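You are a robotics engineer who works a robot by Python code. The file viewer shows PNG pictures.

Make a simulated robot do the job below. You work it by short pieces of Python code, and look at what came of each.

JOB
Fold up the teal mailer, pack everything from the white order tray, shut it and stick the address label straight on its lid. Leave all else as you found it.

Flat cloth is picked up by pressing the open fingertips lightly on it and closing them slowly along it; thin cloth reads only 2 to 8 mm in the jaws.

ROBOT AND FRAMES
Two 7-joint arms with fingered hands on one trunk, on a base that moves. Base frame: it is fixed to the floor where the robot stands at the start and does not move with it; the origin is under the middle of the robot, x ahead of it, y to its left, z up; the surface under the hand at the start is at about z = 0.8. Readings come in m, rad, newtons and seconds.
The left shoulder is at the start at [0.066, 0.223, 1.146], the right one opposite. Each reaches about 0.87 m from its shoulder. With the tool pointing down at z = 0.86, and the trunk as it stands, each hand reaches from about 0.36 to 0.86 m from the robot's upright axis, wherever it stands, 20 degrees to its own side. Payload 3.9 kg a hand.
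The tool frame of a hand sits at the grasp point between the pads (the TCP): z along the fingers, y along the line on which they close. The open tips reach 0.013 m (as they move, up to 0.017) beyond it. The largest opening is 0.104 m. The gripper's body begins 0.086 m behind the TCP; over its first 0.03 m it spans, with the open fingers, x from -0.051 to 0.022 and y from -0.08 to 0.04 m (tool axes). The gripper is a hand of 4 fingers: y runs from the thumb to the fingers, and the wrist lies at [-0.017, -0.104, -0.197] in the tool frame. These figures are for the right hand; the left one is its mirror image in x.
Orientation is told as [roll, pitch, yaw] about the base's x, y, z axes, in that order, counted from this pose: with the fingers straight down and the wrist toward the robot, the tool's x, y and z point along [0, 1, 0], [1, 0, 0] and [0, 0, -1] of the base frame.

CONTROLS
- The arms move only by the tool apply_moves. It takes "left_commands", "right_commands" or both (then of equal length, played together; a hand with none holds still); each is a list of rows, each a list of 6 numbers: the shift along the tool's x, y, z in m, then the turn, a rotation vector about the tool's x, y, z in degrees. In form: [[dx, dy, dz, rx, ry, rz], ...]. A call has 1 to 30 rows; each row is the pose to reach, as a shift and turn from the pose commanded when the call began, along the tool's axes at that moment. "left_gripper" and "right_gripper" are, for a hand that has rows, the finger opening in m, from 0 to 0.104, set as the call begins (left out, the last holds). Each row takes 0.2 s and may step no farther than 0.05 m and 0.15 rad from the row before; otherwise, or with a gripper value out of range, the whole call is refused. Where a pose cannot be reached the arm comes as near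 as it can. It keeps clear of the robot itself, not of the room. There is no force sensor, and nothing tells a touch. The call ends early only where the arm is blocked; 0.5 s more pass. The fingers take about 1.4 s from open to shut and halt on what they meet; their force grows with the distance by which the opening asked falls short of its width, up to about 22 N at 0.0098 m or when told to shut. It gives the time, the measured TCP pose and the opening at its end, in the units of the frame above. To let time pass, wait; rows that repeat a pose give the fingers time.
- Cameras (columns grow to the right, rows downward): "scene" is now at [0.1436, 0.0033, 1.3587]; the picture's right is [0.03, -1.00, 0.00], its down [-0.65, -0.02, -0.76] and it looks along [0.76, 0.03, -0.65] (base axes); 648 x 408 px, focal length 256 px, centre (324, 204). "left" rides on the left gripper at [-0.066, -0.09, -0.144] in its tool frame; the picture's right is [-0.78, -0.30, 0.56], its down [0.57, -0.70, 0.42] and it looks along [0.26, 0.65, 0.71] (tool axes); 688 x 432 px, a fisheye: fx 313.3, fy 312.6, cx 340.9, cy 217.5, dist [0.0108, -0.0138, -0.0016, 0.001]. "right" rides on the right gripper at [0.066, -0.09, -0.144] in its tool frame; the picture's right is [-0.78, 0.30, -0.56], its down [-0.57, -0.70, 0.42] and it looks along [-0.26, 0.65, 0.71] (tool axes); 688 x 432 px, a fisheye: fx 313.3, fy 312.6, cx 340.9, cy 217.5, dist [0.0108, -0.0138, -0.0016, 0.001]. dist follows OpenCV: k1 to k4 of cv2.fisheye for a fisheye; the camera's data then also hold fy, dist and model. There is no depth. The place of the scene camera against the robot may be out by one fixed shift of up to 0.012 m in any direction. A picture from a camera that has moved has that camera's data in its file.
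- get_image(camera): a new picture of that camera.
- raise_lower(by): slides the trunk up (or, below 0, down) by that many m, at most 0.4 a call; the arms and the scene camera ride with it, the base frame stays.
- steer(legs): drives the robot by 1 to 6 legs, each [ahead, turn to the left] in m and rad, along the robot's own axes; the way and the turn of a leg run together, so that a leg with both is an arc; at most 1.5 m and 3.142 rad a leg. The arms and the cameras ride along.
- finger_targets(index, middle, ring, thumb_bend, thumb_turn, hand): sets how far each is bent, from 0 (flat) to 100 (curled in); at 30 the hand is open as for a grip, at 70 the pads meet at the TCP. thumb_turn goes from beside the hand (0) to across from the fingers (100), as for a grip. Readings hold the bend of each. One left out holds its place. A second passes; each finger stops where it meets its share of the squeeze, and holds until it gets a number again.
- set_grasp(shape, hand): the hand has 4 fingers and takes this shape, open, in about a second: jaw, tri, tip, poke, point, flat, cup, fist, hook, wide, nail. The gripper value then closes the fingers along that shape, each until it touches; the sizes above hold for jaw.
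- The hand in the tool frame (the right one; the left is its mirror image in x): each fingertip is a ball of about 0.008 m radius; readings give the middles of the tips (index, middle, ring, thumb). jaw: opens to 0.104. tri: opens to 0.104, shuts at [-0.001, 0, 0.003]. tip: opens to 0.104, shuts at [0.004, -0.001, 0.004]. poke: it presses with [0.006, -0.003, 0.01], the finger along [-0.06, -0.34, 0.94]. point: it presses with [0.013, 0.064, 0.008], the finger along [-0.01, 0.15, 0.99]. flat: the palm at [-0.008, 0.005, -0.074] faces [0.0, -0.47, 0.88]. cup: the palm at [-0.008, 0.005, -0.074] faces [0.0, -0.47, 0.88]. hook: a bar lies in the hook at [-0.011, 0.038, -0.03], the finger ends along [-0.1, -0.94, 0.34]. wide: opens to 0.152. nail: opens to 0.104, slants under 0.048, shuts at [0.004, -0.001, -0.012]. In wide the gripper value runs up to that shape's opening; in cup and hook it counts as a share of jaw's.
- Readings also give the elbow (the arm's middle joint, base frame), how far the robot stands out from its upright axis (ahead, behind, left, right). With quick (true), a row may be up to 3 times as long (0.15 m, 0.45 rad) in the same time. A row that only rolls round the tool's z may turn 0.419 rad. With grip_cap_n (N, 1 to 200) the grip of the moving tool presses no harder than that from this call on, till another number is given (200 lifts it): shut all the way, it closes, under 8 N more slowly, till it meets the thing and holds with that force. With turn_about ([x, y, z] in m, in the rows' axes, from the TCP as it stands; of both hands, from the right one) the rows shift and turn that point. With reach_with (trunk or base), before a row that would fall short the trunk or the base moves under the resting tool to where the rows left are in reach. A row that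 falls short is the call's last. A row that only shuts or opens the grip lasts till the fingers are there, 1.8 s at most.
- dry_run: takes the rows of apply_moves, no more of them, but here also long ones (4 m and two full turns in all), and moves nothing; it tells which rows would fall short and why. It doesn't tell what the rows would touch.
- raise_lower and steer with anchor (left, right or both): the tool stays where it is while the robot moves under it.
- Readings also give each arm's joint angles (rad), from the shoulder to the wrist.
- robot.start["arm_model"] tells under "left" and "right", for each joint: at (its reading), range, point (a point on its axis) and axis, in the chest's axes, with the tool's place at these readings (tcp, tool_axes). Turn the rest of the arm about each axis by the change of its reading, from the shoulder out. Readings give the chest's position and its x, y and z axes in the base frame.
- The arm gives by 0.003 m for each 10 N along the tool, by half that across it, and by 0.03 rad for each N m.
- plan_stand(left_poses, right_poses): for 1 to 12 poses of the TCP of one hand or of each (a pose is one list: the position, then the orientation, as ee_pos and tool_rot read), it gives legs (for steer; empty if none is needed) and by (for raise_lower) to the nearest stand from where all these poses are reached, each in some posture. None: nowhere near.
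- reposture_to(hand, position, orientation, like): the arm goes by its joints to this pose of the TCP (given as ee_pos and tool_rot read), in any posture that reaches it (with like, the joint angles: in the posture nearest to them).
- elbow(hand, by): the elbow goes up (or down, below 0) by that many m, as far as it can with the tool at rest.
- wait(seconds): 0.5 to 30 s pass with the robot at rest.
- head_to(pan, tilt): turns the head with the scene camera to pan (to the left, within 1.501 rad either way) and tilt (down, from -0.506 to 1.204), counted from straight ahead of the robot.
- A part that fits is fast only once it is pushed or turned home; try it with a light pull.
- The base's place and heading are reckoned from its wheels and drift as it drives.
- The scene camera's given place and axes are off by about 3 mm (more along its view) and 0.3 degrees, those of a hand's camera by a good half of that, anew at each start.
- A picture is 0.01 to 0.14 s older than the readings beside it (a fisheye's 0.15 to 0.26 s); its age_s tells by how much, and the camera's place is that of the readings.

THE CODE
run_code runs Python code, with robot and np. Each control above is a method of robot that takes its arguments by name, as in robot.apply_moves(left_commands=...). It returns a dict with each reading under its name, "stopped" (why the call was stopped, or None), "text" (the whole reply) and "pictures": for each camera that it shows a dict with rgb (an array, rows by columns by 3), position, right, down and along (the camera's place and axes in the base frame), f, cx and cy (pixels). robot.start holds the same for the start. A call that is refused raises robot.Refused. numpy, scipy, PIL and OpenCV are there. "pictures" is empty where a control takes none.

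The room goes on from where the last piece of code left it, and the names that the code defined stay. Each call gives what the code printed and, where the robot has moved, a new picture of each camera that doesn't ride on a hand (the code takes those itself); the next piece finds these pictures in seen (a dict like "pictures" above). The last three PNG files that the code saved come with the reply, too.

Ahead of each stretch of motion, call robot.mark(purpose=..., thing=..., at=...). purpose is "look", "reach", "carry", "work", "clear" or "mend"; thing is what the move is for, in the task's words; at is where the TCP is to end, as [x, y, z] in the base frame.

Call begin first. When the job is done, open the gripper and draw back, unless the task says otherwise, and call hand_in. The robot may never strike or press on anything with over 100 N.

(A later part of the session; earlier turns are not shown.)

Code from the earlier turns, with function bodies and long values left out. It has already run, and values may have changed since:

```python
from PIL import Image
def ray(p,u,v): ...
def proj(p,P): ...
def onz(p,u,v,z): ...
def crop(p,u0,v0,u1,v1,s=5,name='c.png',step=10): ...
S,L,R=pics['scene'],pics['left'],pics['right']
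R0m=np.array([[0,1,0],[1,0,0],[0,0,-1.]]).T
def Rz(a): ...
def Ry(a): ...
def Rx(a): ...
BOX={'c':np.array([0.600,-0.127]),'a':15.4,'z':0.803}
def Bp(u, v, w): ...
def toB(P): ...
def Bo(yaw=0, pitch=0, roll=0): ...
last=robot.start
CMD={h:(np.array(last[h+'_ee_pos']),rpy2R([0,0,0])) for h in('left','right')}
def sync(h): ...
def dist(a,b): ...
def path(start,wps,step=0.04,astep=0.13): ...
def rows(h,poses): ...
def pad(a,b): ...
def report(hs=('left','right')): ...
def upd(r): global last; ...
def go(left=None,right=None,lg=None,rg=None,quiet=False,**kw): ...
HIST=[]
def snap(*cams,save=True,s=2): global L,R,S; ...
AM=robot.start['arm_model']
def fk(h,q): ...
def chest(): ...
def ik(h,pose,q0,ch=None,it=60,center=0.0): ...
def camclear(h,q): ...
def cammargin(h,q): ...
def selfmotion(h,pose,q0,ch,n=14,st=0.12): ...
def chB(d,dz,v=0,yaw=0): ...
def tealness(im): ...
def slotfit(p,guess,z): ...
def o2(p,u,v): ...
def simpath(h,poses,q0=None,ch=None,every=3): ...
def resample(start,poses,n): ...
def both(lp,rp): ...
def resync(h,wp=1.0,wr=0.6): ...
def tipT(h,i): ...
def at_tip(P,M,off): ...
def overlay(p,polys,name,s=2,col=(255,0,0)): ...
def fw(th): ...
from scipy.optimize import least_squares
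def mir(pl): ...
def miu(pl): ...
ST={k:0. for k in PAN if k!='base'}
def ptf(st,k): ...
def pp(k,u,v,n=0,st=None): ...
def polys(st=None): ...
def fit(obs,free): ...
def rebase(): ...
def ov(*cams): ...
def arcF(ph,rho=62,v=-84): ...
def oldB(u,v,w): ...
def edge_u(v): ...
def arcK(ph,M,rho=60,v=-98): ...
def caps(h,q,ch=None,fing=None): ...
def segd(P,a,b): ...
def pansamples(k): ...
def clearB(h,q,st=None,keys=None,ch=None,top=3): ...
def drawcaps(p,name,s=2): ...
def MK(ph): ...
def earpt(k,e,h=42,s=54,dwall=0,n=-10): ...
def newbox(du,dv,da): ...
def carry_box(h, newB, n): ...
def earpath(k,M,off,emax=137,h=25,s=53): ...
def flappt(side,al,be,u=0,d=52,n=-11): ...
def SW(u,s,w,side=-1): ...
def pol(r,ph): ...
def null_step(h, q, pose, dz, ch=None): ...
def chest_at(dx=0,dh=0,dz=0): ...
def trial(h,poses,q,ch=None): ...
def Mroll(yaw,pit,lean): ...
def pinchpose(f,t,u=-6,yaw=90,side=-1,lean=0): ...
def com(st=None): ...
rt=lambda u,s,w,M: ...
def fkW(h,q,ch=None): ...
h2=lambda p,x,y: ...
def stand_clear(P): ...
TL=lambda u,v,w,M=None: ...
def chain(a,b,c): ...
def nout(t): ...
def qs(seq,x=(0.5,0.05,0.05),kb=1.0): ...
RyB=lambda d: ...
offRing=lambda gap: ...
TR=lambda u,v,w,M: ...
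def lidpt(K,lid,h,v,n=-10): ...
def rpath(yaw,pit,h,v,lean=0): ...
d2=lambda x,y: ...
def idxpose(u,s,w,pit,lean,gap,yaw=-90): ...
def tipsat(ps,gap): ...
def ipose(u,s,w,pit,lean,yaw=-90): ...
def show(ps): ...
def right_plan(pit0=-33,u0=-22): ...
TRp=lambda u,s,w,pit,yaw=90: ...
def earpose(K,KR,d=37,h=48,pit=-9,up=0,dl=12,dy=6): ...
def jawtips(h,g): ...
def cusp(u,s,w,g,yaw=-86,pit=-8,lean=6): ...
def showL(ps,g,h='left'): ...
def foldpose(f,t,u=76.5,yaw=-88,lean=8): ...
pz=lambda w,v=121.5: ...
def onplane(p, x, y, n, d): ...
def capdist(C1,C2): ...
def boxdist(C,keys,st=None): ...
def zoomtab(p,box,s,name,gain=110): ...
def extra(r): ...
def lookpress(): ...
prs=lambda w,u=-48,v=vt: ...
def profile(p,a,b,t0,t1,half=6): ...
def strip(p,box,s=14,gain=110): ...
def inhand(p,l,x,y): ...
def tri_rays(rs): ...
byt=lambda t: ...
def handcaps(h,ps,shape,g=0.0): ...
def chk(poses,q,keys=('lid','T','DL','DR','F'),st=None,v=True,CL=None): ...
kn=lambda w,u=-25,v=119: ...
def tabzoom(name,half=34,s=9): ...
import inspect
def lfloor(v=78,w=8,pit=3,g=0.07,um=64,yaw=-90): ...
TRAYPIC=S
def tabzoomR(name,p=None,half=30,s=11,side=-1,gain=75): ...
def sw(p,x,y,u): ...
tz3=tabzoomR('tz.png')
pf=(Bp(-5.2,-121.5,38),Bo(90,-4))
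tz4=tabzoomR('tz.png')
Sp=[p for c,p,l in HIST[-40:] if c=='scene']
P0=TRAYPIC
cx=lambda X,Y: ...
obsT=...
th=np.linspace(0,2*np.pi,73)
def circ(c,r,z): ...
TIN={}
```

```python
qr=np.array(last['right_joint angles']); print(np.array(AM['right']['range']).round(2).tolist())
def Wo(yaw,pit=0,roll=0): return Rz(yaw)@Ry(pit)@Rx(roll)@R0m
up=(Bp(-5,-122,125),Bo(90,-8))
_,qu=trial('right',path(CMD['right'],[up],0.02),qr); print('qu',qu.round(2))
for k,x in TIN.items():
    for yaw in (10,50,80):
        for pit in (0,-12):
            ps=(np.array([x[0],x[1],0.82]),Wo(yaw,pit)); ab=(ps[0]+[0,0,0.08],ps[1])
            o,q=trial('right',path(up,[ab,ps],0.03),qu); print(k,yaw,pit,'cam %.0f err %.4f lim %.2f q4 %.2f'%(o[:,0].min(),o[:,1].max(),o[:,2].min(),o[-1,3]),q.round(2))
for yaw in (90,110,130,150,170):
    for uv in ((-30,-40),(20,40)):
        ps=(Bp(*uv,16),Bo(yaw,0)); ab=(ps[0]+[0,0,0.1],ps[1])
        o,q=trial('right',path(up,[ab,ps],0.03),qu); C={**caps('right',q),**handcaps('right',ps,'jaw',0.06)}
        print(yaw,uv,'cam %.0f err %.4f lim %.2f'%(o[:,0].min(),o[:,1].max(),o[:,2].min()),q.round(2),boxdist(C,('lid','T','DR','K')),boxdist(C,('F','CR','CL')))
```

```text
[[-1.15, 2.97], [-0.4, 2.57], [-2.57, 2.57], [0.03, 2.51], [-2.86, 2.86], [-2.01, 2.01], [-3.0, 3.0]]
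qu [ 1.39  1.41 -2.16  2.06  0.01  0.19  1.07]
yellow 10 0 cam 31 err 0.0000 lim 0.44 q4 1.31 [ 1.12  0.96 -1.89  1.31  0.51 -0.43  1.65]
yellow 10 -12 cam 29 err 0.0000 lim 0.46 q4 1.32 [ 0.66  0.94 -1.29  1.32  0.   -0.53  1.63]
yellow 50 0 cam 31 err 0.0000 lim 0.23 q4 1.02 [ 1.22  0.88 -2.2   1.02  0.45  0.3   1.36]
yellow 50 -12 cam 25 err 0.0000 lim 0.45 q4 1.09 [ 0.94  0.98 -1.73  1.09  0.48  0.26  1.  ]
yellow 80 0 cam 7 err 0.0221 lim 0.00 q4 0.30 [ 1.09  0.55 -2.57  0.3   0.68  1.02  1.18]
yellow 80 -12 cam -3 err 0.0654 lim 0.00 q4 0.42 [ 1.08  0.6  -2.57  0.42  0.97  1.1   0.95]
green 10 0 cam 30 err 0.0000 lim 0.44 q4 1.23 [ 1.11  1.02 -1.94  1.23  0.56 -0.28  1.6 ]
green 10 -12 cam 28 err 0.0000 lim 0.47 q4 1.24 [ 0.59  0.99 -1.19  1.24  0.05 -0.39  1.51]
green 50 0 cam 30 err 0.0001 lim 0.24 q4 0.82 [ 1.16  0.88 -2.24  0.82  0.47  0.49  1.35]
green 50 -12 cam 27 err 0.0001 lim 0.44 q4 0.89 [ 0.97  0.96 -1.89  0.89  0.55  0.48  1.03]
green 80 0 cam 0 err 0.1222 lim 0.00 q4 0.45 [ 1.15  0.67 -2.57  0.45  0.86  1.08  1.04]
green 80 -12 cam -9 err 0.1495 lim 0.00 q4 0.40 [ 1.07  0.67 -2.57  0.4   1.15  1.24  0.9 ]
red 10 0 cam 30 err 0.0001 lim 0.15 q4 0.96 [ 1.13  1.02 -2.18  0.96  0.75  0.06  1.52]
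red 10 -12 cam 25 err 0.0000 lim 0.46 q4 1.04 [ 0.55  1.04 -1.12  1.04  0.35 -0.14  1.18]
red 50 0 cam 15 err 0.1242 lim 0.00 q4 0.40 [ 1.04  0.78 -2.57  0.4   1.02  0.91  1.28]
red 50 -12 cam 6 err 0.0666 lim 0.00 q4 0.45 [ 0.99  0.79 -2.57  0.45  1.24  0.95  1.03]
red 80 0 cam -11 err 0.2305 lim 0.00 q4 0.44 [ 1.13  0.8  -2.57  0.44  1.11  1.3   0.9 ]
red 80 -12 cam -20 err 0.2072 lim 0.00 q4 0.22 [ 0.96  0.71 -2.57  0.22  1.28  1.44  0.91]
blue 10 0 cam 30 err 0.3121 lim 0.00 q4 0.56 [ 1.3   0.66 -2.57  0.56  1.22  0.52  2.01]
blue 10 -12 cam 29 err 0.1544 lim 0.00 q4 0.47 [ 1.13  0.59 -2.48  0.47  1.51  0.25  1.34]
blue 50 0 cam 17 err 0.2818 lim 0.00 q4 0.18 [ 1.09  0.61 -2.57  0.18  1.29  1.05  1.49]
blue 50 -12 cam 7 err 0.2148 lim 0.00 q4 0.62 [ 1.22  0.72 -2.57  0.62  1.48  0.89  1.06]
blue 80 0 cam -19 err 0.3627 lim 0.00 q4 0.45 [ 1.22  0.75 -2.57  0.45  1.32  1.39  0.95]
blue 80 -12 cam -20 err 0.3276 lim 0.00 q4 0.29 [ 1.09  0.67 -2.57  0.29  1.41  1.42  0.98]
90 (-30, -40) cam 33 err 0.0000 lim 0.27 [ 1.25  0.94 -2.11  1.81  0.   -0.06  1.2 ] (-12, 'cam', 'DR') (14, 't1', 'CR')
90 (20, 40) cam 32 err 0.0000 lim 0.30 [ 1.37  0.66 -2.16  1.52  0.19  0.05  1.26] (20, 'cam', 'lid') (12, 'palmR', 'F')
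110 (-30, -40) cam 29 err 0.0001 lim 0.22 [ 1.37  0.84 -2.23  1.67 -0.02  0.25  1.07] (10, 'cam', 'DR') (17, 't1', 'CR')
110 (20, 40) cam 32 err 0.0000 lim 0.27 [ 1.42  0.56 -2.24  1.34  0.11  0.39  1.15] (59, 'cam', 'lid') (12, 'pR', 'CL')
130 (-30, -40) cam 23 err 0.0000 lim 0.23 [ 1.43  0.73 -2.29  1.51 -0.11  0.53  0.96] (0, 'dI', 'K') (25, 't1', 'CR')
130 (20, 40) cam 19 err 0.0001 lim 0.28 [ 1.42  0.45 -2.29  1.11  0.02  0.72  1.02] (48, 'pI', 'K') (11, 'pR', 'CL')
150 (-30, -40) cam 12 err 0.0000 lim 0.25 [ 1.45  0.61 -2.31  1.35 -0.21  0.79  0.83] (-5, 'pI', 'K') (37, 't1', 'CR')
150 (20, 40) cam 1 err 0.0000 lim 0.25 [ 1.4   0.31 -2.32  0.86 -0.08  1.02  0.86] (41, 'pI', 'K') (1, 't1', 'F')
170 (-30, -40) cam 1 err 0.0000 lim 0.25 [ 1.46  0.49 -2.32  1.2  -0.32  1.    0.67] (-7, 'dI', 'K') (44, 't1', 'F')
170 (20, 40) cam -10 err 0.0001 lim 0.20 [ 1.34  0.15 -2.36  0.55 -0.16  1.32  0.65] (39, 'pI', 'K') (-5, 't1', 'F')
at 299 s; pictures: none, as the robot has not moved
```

```python
cp0,cM0=chest(); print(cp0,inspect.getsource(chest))
hd=np.array([np.cos(0.263),np.sin(0.263),0])
for nm,dch in {'z-.12':[0,0,-.12],'z-.18':[0,0,-.18],'f.08':hd*0.08,'f.06z-.08':hd*0.06+[0,0,-.08]}.items():
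    ch=(cp0+np.array(dch),cM0); print(nm)
    _,qq=trial('right',[up]*2,qu,ch)
    for k,yaw,pit in (('blue',0,-10),('blue',-15,-10),('blue',0,0),('red',25,0),('yellow',50,0)):
        x=TIN[k]; ps=(np.array([x[0],x[1],0.82]),Wo(yaw,pit)); ab=(ps[0]+[0,0,0.08],ps[1])
        o,q=trial('right',path(up,[ab,ps],0.03),qq,ch); print('  ',k,yaw,pit,'cam %.0f err %.4f lim %.2f q4 %.2f'%(o[:,0].min(),o[:,1].max(),o[:,2].min(),o[-1,3]),q.round(2))
    for yaw,uv in ((110,(-20,-40)),(100,(20,40)),(140,(10,0))):
        ps=(Bp(*uv,16),Bo(yaw,0)); ab=(ps[0]+[0,0,0.1],ps[1])
        o,q=trial('right',path(up,[ab,ps],0.03),qq,ch); C={**caps('right',q,ch),**handcaps('right',ps,'jaw',0.06)}
        print('  ',yaw,uv,'cam %.0f err %.4f lim %.2f'%(o[:,0].min(),o[:,1].max(),o[:,2].min()),q.round(2),boxdist(C,('lid','T','DR','K')))
def torows(h,poses): return rows(h,poses)
for yaw,pit in ((0,-10),(0,0),(-15,-15)):
    x=TIN['blue']; ps=(np.array([x[0],x[1],0.82]),Wo(yaw,pit))
    print(robot.dry_run(right_commands=rows('right',[up,(ps[0]+[0,0,0.08],ps[1]),ps]))['text'][:600])
```

```text
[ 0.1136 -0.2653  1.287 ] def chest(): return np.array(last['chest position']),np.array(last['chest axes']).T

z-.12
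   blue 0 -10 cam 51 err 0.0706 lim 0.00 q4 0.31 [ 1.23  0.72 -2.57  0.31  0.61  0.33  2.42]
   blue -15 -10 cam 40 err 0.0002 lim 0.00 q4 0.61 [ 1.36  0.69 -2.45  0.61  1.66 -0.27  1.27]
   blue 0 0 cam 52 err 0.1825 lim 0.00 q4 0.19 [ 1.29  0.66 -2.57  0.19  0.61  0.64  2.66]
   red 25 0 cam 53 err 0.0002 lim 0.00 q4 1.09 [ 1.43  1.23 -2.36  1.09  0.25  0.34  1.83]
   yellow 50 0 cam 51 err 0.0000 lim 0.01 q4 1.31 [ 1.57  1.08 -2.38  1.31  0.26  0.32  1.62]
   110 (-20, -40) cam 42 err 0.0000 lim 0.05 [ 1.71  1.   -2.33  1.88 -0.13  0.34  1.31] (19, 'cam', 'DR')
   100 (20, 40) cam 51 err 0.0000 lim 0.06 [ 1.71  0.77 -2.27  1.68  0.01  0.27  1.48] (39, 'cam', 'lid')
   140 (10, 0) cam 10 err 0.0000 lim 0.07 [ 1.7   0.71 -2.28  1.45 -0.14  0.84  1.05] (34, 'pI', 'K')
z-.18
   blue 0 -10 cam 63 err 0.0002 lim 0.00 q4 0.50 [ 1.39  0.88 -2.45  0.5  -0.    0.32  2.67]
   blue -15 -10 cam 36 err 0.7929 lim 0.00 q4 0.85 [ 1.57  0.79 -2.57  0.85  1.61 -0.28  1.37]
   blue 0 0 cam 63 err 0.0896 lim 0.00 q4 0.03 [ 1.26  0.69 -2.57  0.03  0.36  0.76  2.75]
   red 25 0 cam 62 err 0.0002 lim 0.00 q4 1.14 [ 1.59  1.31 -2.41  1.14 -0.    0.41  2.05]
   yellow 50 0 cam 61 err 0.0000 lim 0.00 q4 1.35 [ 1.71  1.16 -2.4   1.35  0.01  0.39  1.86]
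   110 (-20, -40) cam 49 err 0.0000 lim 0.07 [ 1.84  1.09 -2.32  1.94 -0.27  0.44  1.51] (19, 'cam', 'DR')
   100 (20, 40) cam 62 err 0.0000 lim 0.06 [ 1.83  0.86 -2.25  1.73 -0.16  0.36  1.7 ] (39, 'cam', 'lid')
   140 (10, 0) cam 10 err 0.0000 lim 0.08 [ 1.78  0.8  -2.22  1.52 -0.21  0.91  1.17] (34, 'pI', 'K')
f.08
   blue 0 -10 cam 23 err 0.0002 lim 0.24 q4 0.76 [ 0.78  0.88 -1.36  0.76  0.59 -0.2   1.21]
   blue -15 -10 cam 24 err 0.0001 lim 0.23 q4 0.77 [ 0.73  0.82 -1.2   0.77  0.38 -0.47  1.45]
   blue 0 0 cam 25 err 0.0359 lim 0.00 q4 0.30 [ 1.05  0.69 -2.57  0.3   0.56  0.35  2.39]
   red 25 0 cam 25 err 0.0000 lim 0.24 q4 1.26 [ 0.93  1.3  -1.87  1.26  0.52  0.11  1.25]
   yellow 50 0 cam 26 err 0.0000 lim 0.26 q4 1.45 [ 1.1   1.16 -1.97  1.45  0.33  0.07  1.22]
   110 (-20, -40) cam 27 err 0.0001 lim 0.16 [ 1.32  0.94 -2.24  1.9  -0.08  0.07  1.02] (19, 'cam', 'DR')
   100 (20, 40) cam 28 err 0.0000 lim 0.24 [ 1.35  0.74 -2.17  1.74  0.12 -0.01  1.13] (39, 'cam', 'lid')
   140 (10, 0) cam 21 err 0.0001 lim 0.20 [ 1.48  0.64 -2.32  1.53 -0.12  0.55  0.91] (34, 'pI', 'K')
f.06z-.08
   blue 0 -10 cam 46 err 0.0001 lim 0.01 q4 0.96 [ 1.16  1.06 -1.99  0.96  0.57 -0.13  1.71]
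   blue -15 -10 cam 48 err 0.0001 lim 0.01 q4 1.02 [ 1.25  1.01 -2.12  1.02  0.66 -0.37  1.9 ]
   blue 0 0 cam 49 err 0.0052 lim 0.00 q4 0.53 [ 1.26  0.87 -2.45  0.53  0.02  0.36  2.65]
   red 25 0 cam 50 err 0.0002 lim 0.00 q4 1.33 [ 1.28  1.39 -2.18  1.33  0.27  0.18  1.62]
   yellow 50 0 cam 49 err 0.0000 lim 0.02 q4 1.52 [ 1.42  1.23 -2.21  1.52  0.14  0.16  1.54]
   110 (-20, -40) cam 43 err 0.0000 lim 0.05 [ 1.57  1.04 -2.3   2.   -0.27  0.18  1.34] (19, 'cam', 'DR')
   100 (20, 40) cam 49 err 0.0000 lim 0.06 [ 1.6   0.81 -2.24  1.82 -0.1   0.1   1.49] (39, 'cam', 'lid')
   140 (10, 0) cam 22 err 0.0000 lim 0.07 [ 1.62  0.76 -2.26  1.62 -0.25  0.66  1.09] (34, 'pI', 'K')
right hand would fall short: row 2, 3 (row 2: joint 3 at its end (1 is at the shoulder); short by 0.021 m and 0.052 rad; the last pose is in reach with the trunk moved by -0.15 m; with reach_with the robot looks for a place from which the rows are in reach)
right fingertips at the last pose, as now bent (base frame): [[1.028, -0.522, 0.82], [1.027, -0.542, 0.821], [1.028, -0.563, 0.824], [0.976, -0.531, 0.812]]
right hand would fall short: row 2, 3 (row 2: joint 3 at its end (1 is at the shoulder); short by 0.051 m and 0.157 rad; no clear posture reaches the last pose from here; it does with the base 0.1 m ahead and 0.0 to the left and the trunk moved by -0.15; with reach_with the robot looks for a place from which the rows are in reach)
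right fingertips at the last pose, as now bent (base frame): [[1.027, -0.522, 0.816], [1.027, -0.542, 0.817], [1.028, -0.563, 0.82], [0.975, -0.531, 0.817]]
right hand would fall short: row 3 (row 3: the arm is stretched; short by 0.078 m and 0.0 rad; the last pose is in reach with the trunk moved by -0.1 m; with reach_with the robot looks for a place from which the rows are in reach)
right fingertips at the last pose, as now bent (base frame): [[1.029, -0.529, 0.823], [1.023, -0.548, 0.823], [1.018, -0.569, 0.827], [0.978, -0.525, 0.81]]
at 299 s; pictures: scene
```

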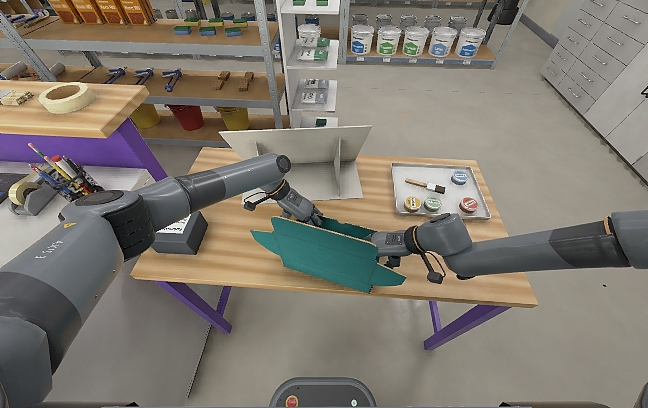

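```python
ql=np.array(last['left_joint angles']); qr=np.array(last['right_joint angles'])
dB=lambda ps,du,dv,dw:(ps[0]+Rz(BOX['a'])@np.array([du,dv,dw])/1000,ps[1])
l1=dB(CMD['left'],4,0,100); l2=(Bp(20,215,175),Bo(-70,-3)); l3=(Bp(-100,275,235),Bo(-35,0))
r1=dB(CMD['right'],0,0,85)
FW=0.11
r2=(np.array([TIN['yellow'][0],TIN['yellow'][1],0.93])-FW*hd,Wo(50,0))
lp=path(CMD['left'],[l1],0.025)+path(l1,[l2,l3],0.04)
rp=path(CMD['right'],[r1],0.022)+resample(r1,[r2],len(lp)-4)
print(len(lp),len(rp))
q=ql
for p_ in lp:
    o,q=trial('left',[p_],q); C={**caps('left',q),**handcaps('left',p_,'jaw',0.07)}
    print(toB(p_[0]).round(0),o[0].round(2),q.round(2),boxdist(C,('lid','T','DL','CL')),'elb',Bp(*C['elb'][0]).round(2))
ql3=q
q=qr
for p_ in rp:
    o,q=trial('right',[p_],q); C={**caps('right',q),**handcaps('right',p_,'jaw',0.06)}
    print(toB(p_[0]).round(0),o[0].round(2),q.round(2),boxdist(C,('lid','T','DR','CR','F')))
```

```text
14 14
[ 57. 121.  28.] [40.23  0.    0.91  1.12] [ 1.04  0.59 -1.29  1.12  1.95 -1.06 -1.42] (18, 'palmI', 'CL') elb [0.36 0.12 1.18]
[ 58. 121.  48.] [37.58  0.    0.91  1.19] [ 1.06  0.63 -1.29  1.19  1.95 -1.07 -1.38] (30, 'dI', 'CL') elb [0.36 0.13 1.19]
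[ 59. 121.  68.] [35.02  0.    0.9   1.24] [ 1.08  0.67 -1.28  1.24  1.96 -1.08 -1.35] (30, 'dI', 'CL') elb [0.36 0.14 1.2 ]
[ 59. 121.  88.] [32.53  0.    0.9   1.29] [ 1.11  0.7  -1.27  1.29  1.97 -1.09 -1.31] (31, 'dI', 'CL') elb [0.35 0.15 1.21]
[ 60. 121. 108.] [30.09  0.    0.89  1.33] [ 1.13  0.73 -1.27  1.33  1.98 -1.11 -1.28] (38, 'dI', 'CL') elb [0.35 0.15 1.22]
[ 50. 145. 125.] [28.42  0.    0.87  1.44] [ 1.11  0.85 -1.25  1.44  2.   -1.07 -1.21] (38, 'dI', 'CL') elb [0.33 0.18 1.23]
[ 40. 168. 141.] [27.16  0.    0.84  1.54] [ 1.09  0.96 -1.23  1.54  2.02 -1.03 -1.15] (53, 'dI', 'CL') elb [0.31 0.2  1.24]
[ 30. 192. 158.] [26.18  0.    0.82  1.61] [ 1.07  1.07 -1.2   1.61  2.04 -0.99 -1.1 ] (76, 'dI', 'CL') elb [0.29 0.22 1.26]
[ 20. 215. 175.] [25.39  0.    0.79  1.68] [ 1.05  1.17 -1.18  1.68  2.08 -0.95 -1.05] (102, 'dI', 'CL') elb [0.26 0.23 1.27]
[ -4. 227. 187.] [22.48  0.    0.68  1.83] [ 1.04  1.31 -1.19  1.83  2.05 -0.86 -0.91] (91, 'dI', 'DL') elb [0.23 0.25 1.29]
[-28. 239. 199.] [22.35  0.    0.54  1.98] [ 1.03  1.45 -1.21  1.98  2.   -0.77 -0.77] (75, 'dI', 'DL') elb [0.2  0.25 1.31]
[-52. 251. 211.] [23.06  0.    0.41  2.1 ] [ 1.02  1.58 -1.23  2.1   1.95 -0.69 -0.62] (65, 'dI', 'DL') elb [0.16 0.26 1.33]
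[-76. 263. 223.] [22.02  0.    0.29  2.22] [ 1.02  1.71 -1.24  2.22  1.89 -0.62 -0.47] (64, 'dI', 'DL') elb [0.13 0.26 1.35]
[-100.  275.  235.] [15.63  0.    0.19  2.33] [ 1.01  1.85 -1.26  2.33  1.82 -0.57 -0.32] (72, 'dI', 'DL') elb [0.1  0.25 1.37]
[  -5. -121.   59.] [26.06  0.    0.47  1.94] [ 1.23  1.26 -2.1   1.94  0.03  0.12  1.01] (25, 'dM', 'CR')
[  -5. -121.   80.] [27.99  0.    0.41  1.98] [ 1.33  1.3  -2.16  1.98  0.03  0.13  1.05] (25, 'dI', 'CR')
[  -5. -121.  102.] [30.07  0.    0.34  2.03] [ 1.43  1.32 -2.23  2.03  0.02  0.14  1.09] (33, 'dI', 'CR')
[  -5. -121.  123.] [32.33  0.    0.27  2.07] [ 1.53  1.35 -2.3   2.07  0.01  0.15  1.13] (48, 'dI', 'CR')
[  11. -132.  123.] [33.32  0.    0.27  2.05] [ 1.53  1.37 -2.3   2.05  0.03  0.15  1.15] (42, 'dM', 'CR')
[  26. -143.  124.] [34.4   0.    0.27  2.03] [ 1.53  1.39 -2.3   2.03  0.05  0.14  1.17] (38, 'dM', 'CR')
[  42. -154.  124.] [35.55  0.    0.26  2.01] [ 1.53  1.4  -2.3   2.01  0.07  0.13  1.19] (37, 'dI', 'CR')
[  58. -165.  124.] [36.78  0.    0.26  1.98] [ 1.54  1.42 -2.3   1.98  0.1   0.12  1.21] (38, 'dI', 'CR')
[  74. -175.  125.] [38.1   0.    0.26  1.96] [ 1.54  1.42 -2.31  1.96  0.12  0.11  1.24] (41, 'dI', 'CR')
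[  90. -186.  125.] [39.48  0.    0.25  1.93] [ 1.55  1.43 -2.31  1.93  0.14  0.1   1.26] (49, 'dI', 'F')
[ 106. -197.  125.] [40.94  0.    0.25  1.9 ] [ 1.55  1.43 -2.32  1.9   0.17  0.09  1.29] (62, 'dI', 'F')
[ 122. -208.  126.] [42.47  0.    0.24  1.87] [ 1.56  1.42 -2.33  1.87  0.2   0.08  1.32] (79, 'dI', 'F')
[ 137. -219.  126.] [44.06  0.    0.23  1.84] [ 1.57  1.41 -2.34  1.84  0.23  0.07  1.35] (97, 'dI', 'F')
[ 153. -229.  127.] [45.71  0.    0.21  1.8 ] [ 1.58  1.4  -2.35  1.8   0.26  0.06  1.38] (117, 'dI', 'F')
at 299 s; pictures: none, as the robot has not moved
```

```python
l2=(Bp(20,200,140),Bo(-76,-3)); l3=(Bp(-70,268,170),Bo(-60,0))
lp=path(CMD['left'],[l1],0.025)+path(l1,[l2,l3],0.045)
rp=path(CMD['right'],[r1],0.022)+resample(r1,[r2],len(lp)-4)
for nm,pp_ in (('l',lp),('r',rp)):
    prev=CMD['left' if nm=='l' else 'right']; m=[]
    for p_ in pp_: m.append(dist(prev,p_)); prev=p_
    print(nm,len(pp_),np.max(m,0).round(3))
robot.mark(purpose='clear',thing='teal mailer',at=r1[0].round(3).tolist())
r=go(left=lp,right=rp,rg=0.074,grip_cap_n=15)
robot.mark(purpose='reach',thing='yellow tin in the white order tray',at=[0.834,-0.374,0.93])
r=upd(robot.steer(legs=[[FW,0.0]])); print(r['stopped'],extra(r),last['robot x, y, heading'])
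sync('left'); sync('right'); report()
snap('scene','left','right',save=False); ov('scene','left'); Image.fromarray(R['rgb']).resize((1376,864),Image.LANCZOS).save('right.png')
```

```text
l 11 [0.039 0.095]
r 11 [0.027 0.095]
left tcpB [-69.  267.5 170.5] errB [ 1.  -0.5  0.5] aerr [0.1 0.4 0. ] gap 0.0696 jaw bend [43.0, 43.0, 43.0, 43.0, 99.0]
   tipsB [[-57.2, 225.1, 166.9], [-37.5, 236.0, 166.7], [-18.7, 246.8, 168.6], [-91.6, 305.0, 167.9]] q [0.922, 1.511, -1.199, 1.984, 2.053, -0.782, -0.956]
right tcpB [ 153.8 -230.2  126. ] errB [ 0.5 -0.9 -0.5] aerr [-0.   0.   0.1] gap 0.074 jaw bend [42.0, 42.0, 42.0, 41.0, 99.0]
   tipsB [[172.1, -189.2, 122.3], [189.9, -201.4, 122.0], [207.2, -214.6, 126.0], [125.6, -267.2, 122.8]] q [1.541, 1.405, -2.323, 1.801, 0.264, 0.047, 1.361]
None [] [0.2249, -0.2364, 0.264]
left tcpB [ 35.5 299.5 169.9] errB [0. 0. 0.] aerr [0. 0. 0.] gap 0.0696 jaw bend [43.0, 43.0, 43.0, 43.0, 99.0]
   tipsB [[47.3, 257.1, 166.4], [67.0, 268.0, 166.2], [85.7, 278.8, 168.2], [12.9, 337.0, 167.1]] q [0.922, 1.513, -1.199, 1.988, 2.053, -0.778, -0.958]
right tcpB [ 258.9 -198.6  126.7] errB [0. 0. 0.] aerr [0. 0. 0.] gap 0.074 jaw bend [42.0, 42.0, 42.0, 41.0, 99.0]
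   tipsB [[277.3, -157.5, 123.0], [295.1, -169.8, 122.7], [312.4, -182.9, 126.7], [230.8, -235.6, 123.5]] q [1.543, 1.403, -2.325, 1.799, 0.264, 0.049, 1.361]
at 304 s; pictures: scene, scene.png, left.png, right.png
```

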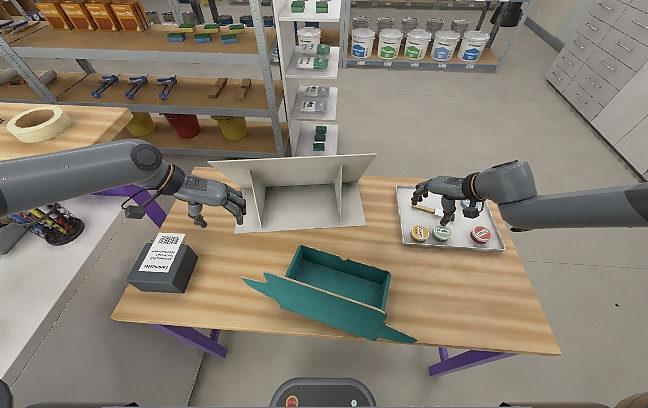

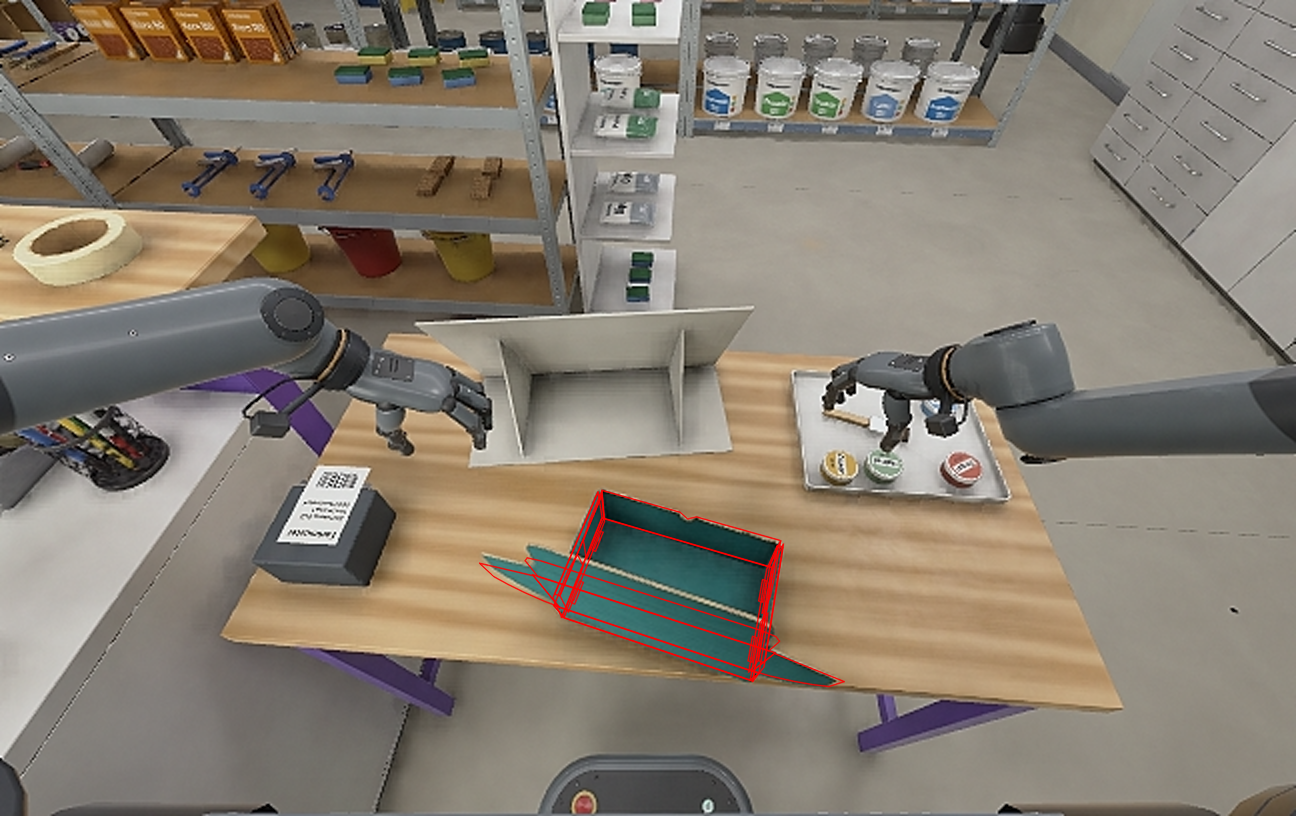

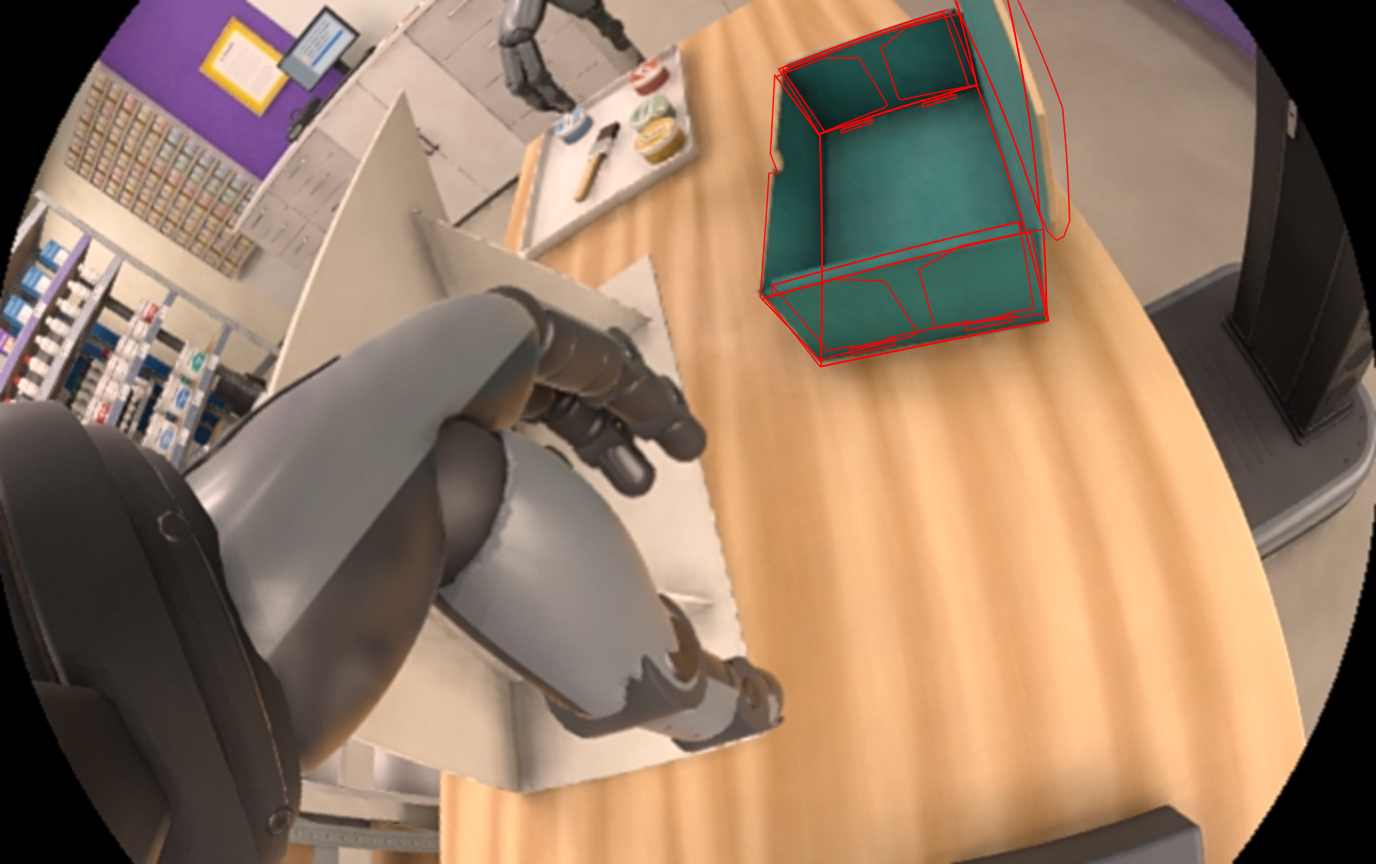

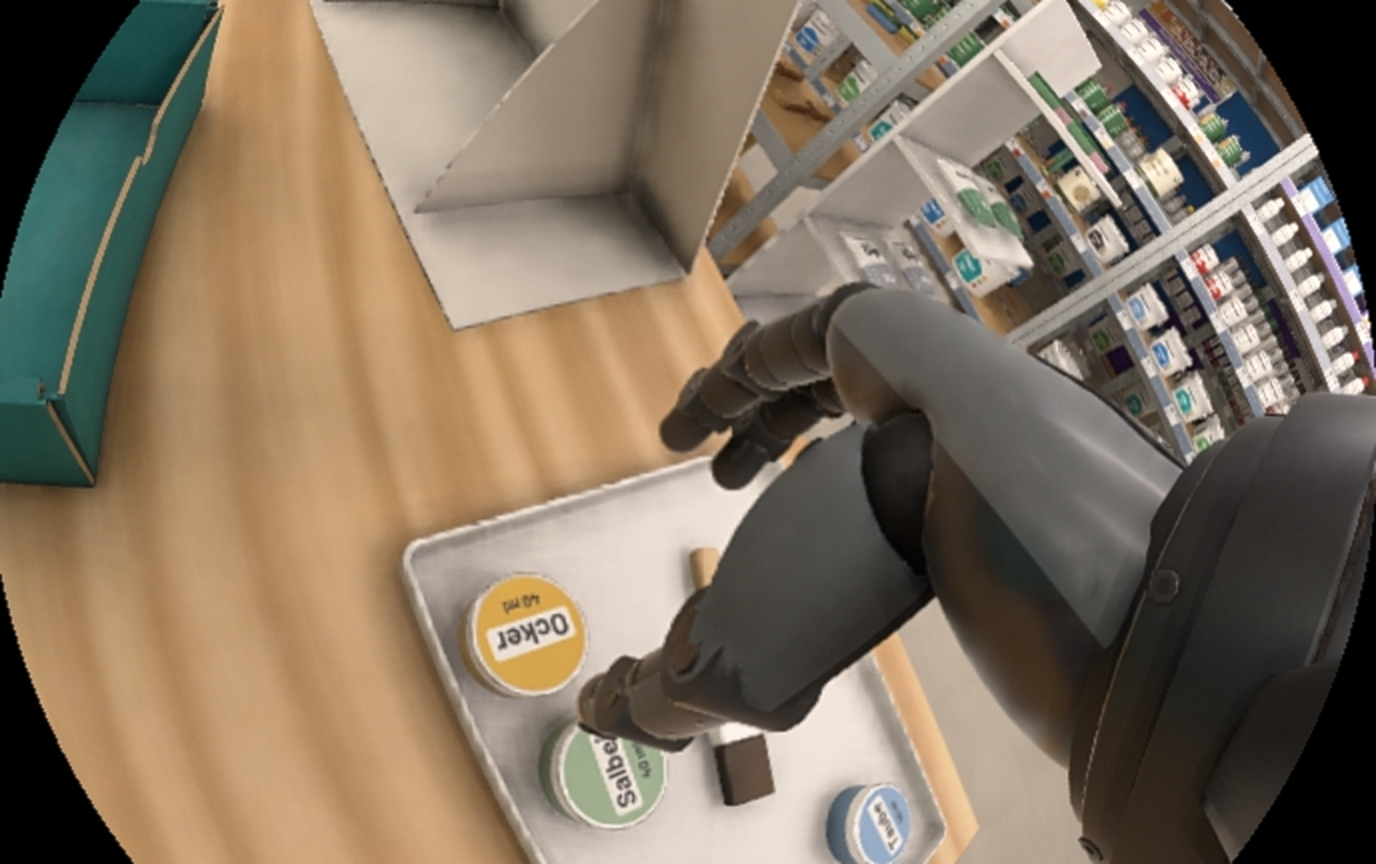

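```python
S1,L1,R1=S,L,R
a=crop(S,390,180,515,258,10,'a.png')
b=crop(R,190,230,500,432,4,'b.png')
c=crop(L,250,10,360,135,7,'c.png')
```

```text
at 304 s; pictures: a.png, b.png, c.png
```

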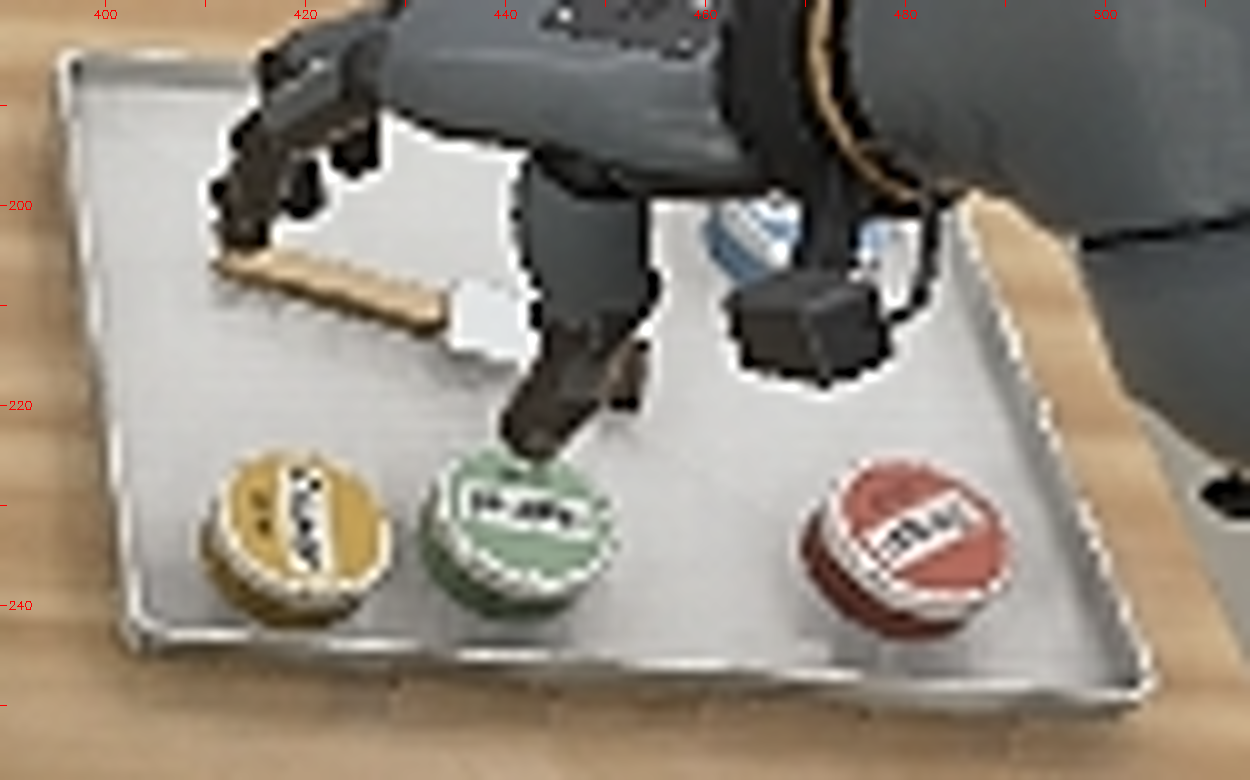

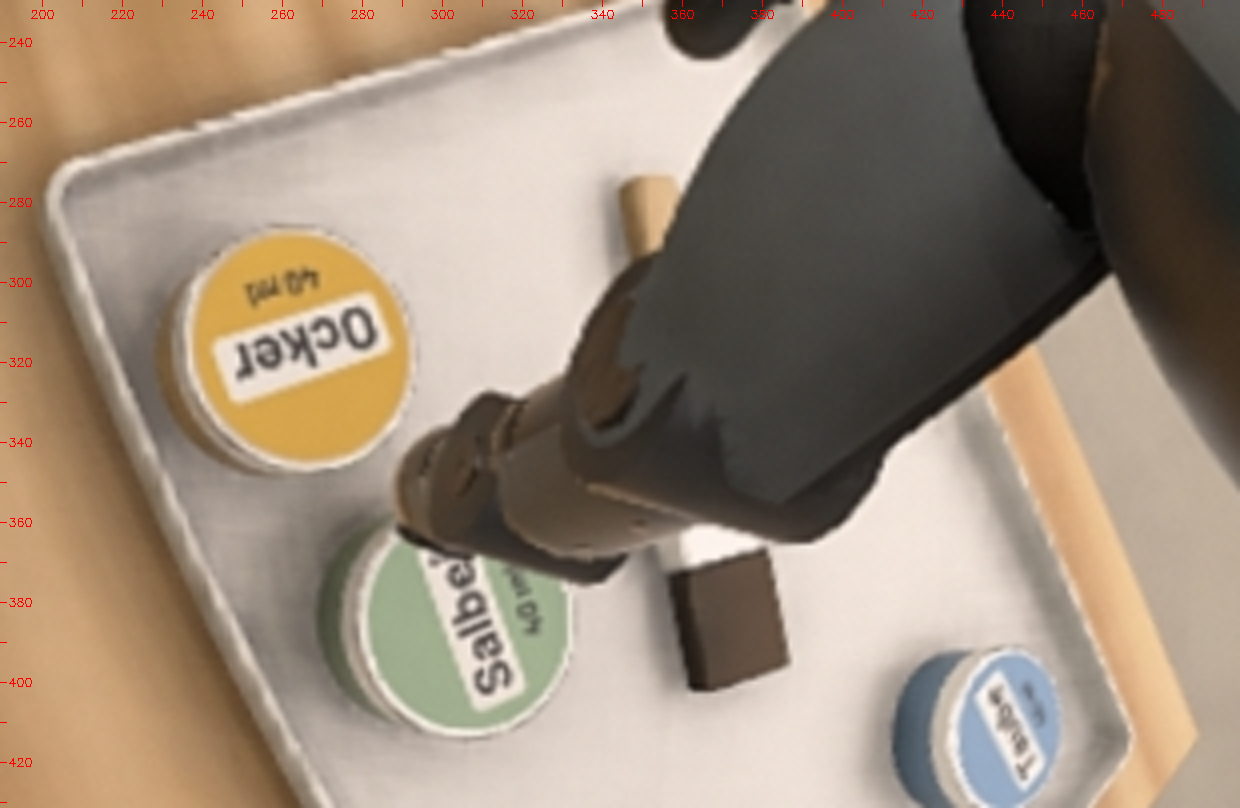

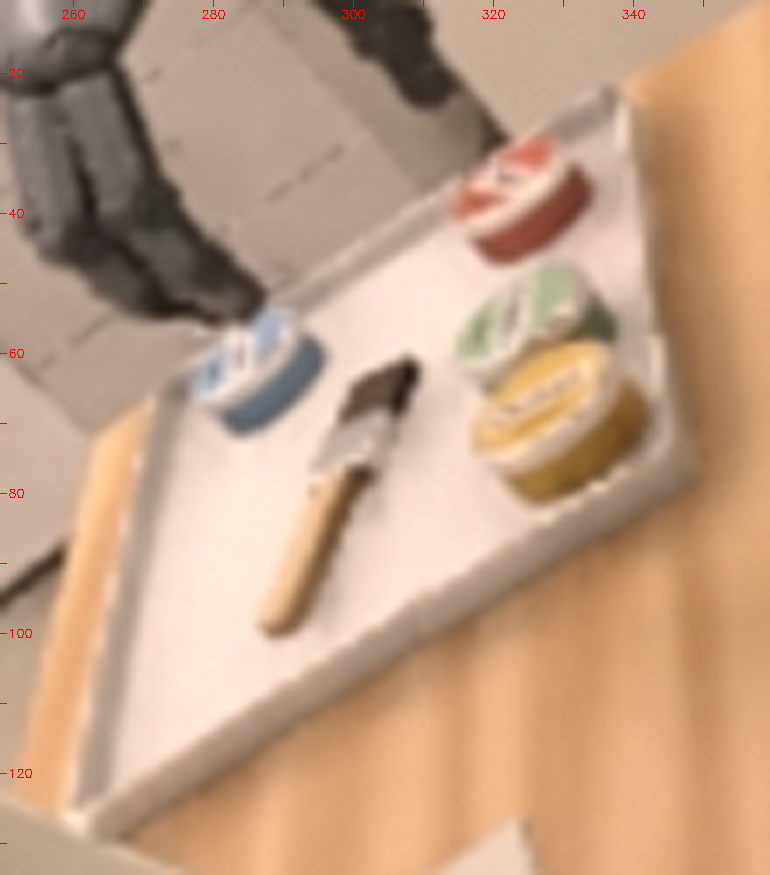

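```python
pS=lambda X,Y:(390+X/10-.5,180+Y/10-.5); pR=lambda X,Y:(190+X/4-.5,230+Y/4-.5); pL=lambda X,Y:(250+X/7-.5,10+Y/7-.5)
def tri2(obs):
    A=np.zeros((3,3)); b=np.zeros(3); rs=[]
    for p,(x,y) in obs:
        o,d=ray(p,x,y); d=d/np.linalg.norm(d); Pm=np.eye(3)-np.outer(d,d); A+=Pm; b+=Pm@o; rs.append((o,Pm))
    X=np.linalg.solve(A,b); return X,[round(1000*np.linalg.norm(Pm@(X-o)),1) for o,Pm in rs]
O={'yellow':[(S,pS(304,523)),(R,pR(299,348)),(L,pL(542,398))],'green':[(S,pS(527,517)),(R,pR(468,622)),(L,pL(516,317))],
   'red':[(S,pS(920,533)),(L,pL(503,178))],'blue':[(R,pR(1012,727)),(L,pL(240,355))],
   'hend':[(R,pR(655,178)),(L,pL(272,622)),(S,pS(218,262))],'bend':[(R,pR(748,676)),(L,pL(398,362))]}
for k,o in O.items(): X,e=tri2(o); print(k,X.round(4),e)
for k,px in {'yellow':(299,348),'green':(468,622),'blue':(1012,727)}.items(): print(k,'R only',onz(R,*pR(*px),0.828).round(4))
print('dia',np.linalg.norm(onz(R,*pR(183,348),0.828)-onz(R,*pR(415,348),0.828)),np.linalg.norm(onz(R,*pR(295,225),0.828)-onz(R,*pR(303,470),0.828)))
print('red S',onz(S,*pS(920,533),0.828).round(4),'yel S',onz(S,*pS(304,523),0.828).round(4))
for nm,px in {'br tl':(690,570),'br tr':(768,548),'br br':(790,662),'br bl':(708,690),'br bl low':(690,688),'h l':(640,178),'h r':(672,177)}.items(): print(nm,onz(R,*pR(*px),0.815).round(4),onz(R,*pR(*px),0.805).round(4))
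crop(S,232,232,432,352,6,'a.png'); crop(L,365,0,545,195,5,'b.png')
```

```text
yellow [ 0.8264 -0.3761  0.8312] [np.float64(3.3), np.float64(2.5), np.float64(1.4)]
green [ 0.8476 -0.4412  0.8305] [np.float64(2.9), np.float64(2.5), np.float64(0.8)]
red [ 0.868  -0.5496  0.8358] [np.float64(0.2), np.float64(0.2)]
blue [ 0.9982 -0.5359  0.8323] [np.float64(0.7), np.float64(0.7)]
hend [ 0.9391 -0.3488  0.8174] [np.float64(3.9), np.float64(1.6), np.float64(5.1)]
bend [ 0.9206 -0.4855  0.8185] [np.float64(3.2), np.float64(3.2)]
yellow R only [ 0.828  -0.3783  0.828 ]
green R only [ 0.8494 -0.4441  0.828 ]
blue R only [ 1.0042 -0.5385  0.828 ]
dia 0.05231416271976263 0.05264146513812467
red S [ 0.8744 -0.5538  0.828 ] yel S [ 0.8292 -0.3736  0.828 ]
br tl [ 0.9193 -0.4535  0.815 ] [ 0.9267 -0.4555  0.805 ]
br tr [ 0.9458 -0.4563  0.815 ] [ 0.9543 -0.4585  0.805 ]
br br [ 0.9419 -0.4884  0.815 ] [ 0.9502 -0.4917  0.805 ]
br bl [ 0.9139 -0.4851  0.815 ] [ 0.9211 -0.4883  0.805 ]
br bl low [ 0.9089 -0.4825  0.815 ] [ 0.9159 -0.4856  0.805 ]
h l [ 0.9397 -0.3501  0.815 ] [ 0.9479 -0.3481  0.805 ]
h r [ 0.9507 -0.3513  0.815 ] [ 0.9594 -0.3494  0.805 ]
at 304 s; pictures: a.png, b.png
```

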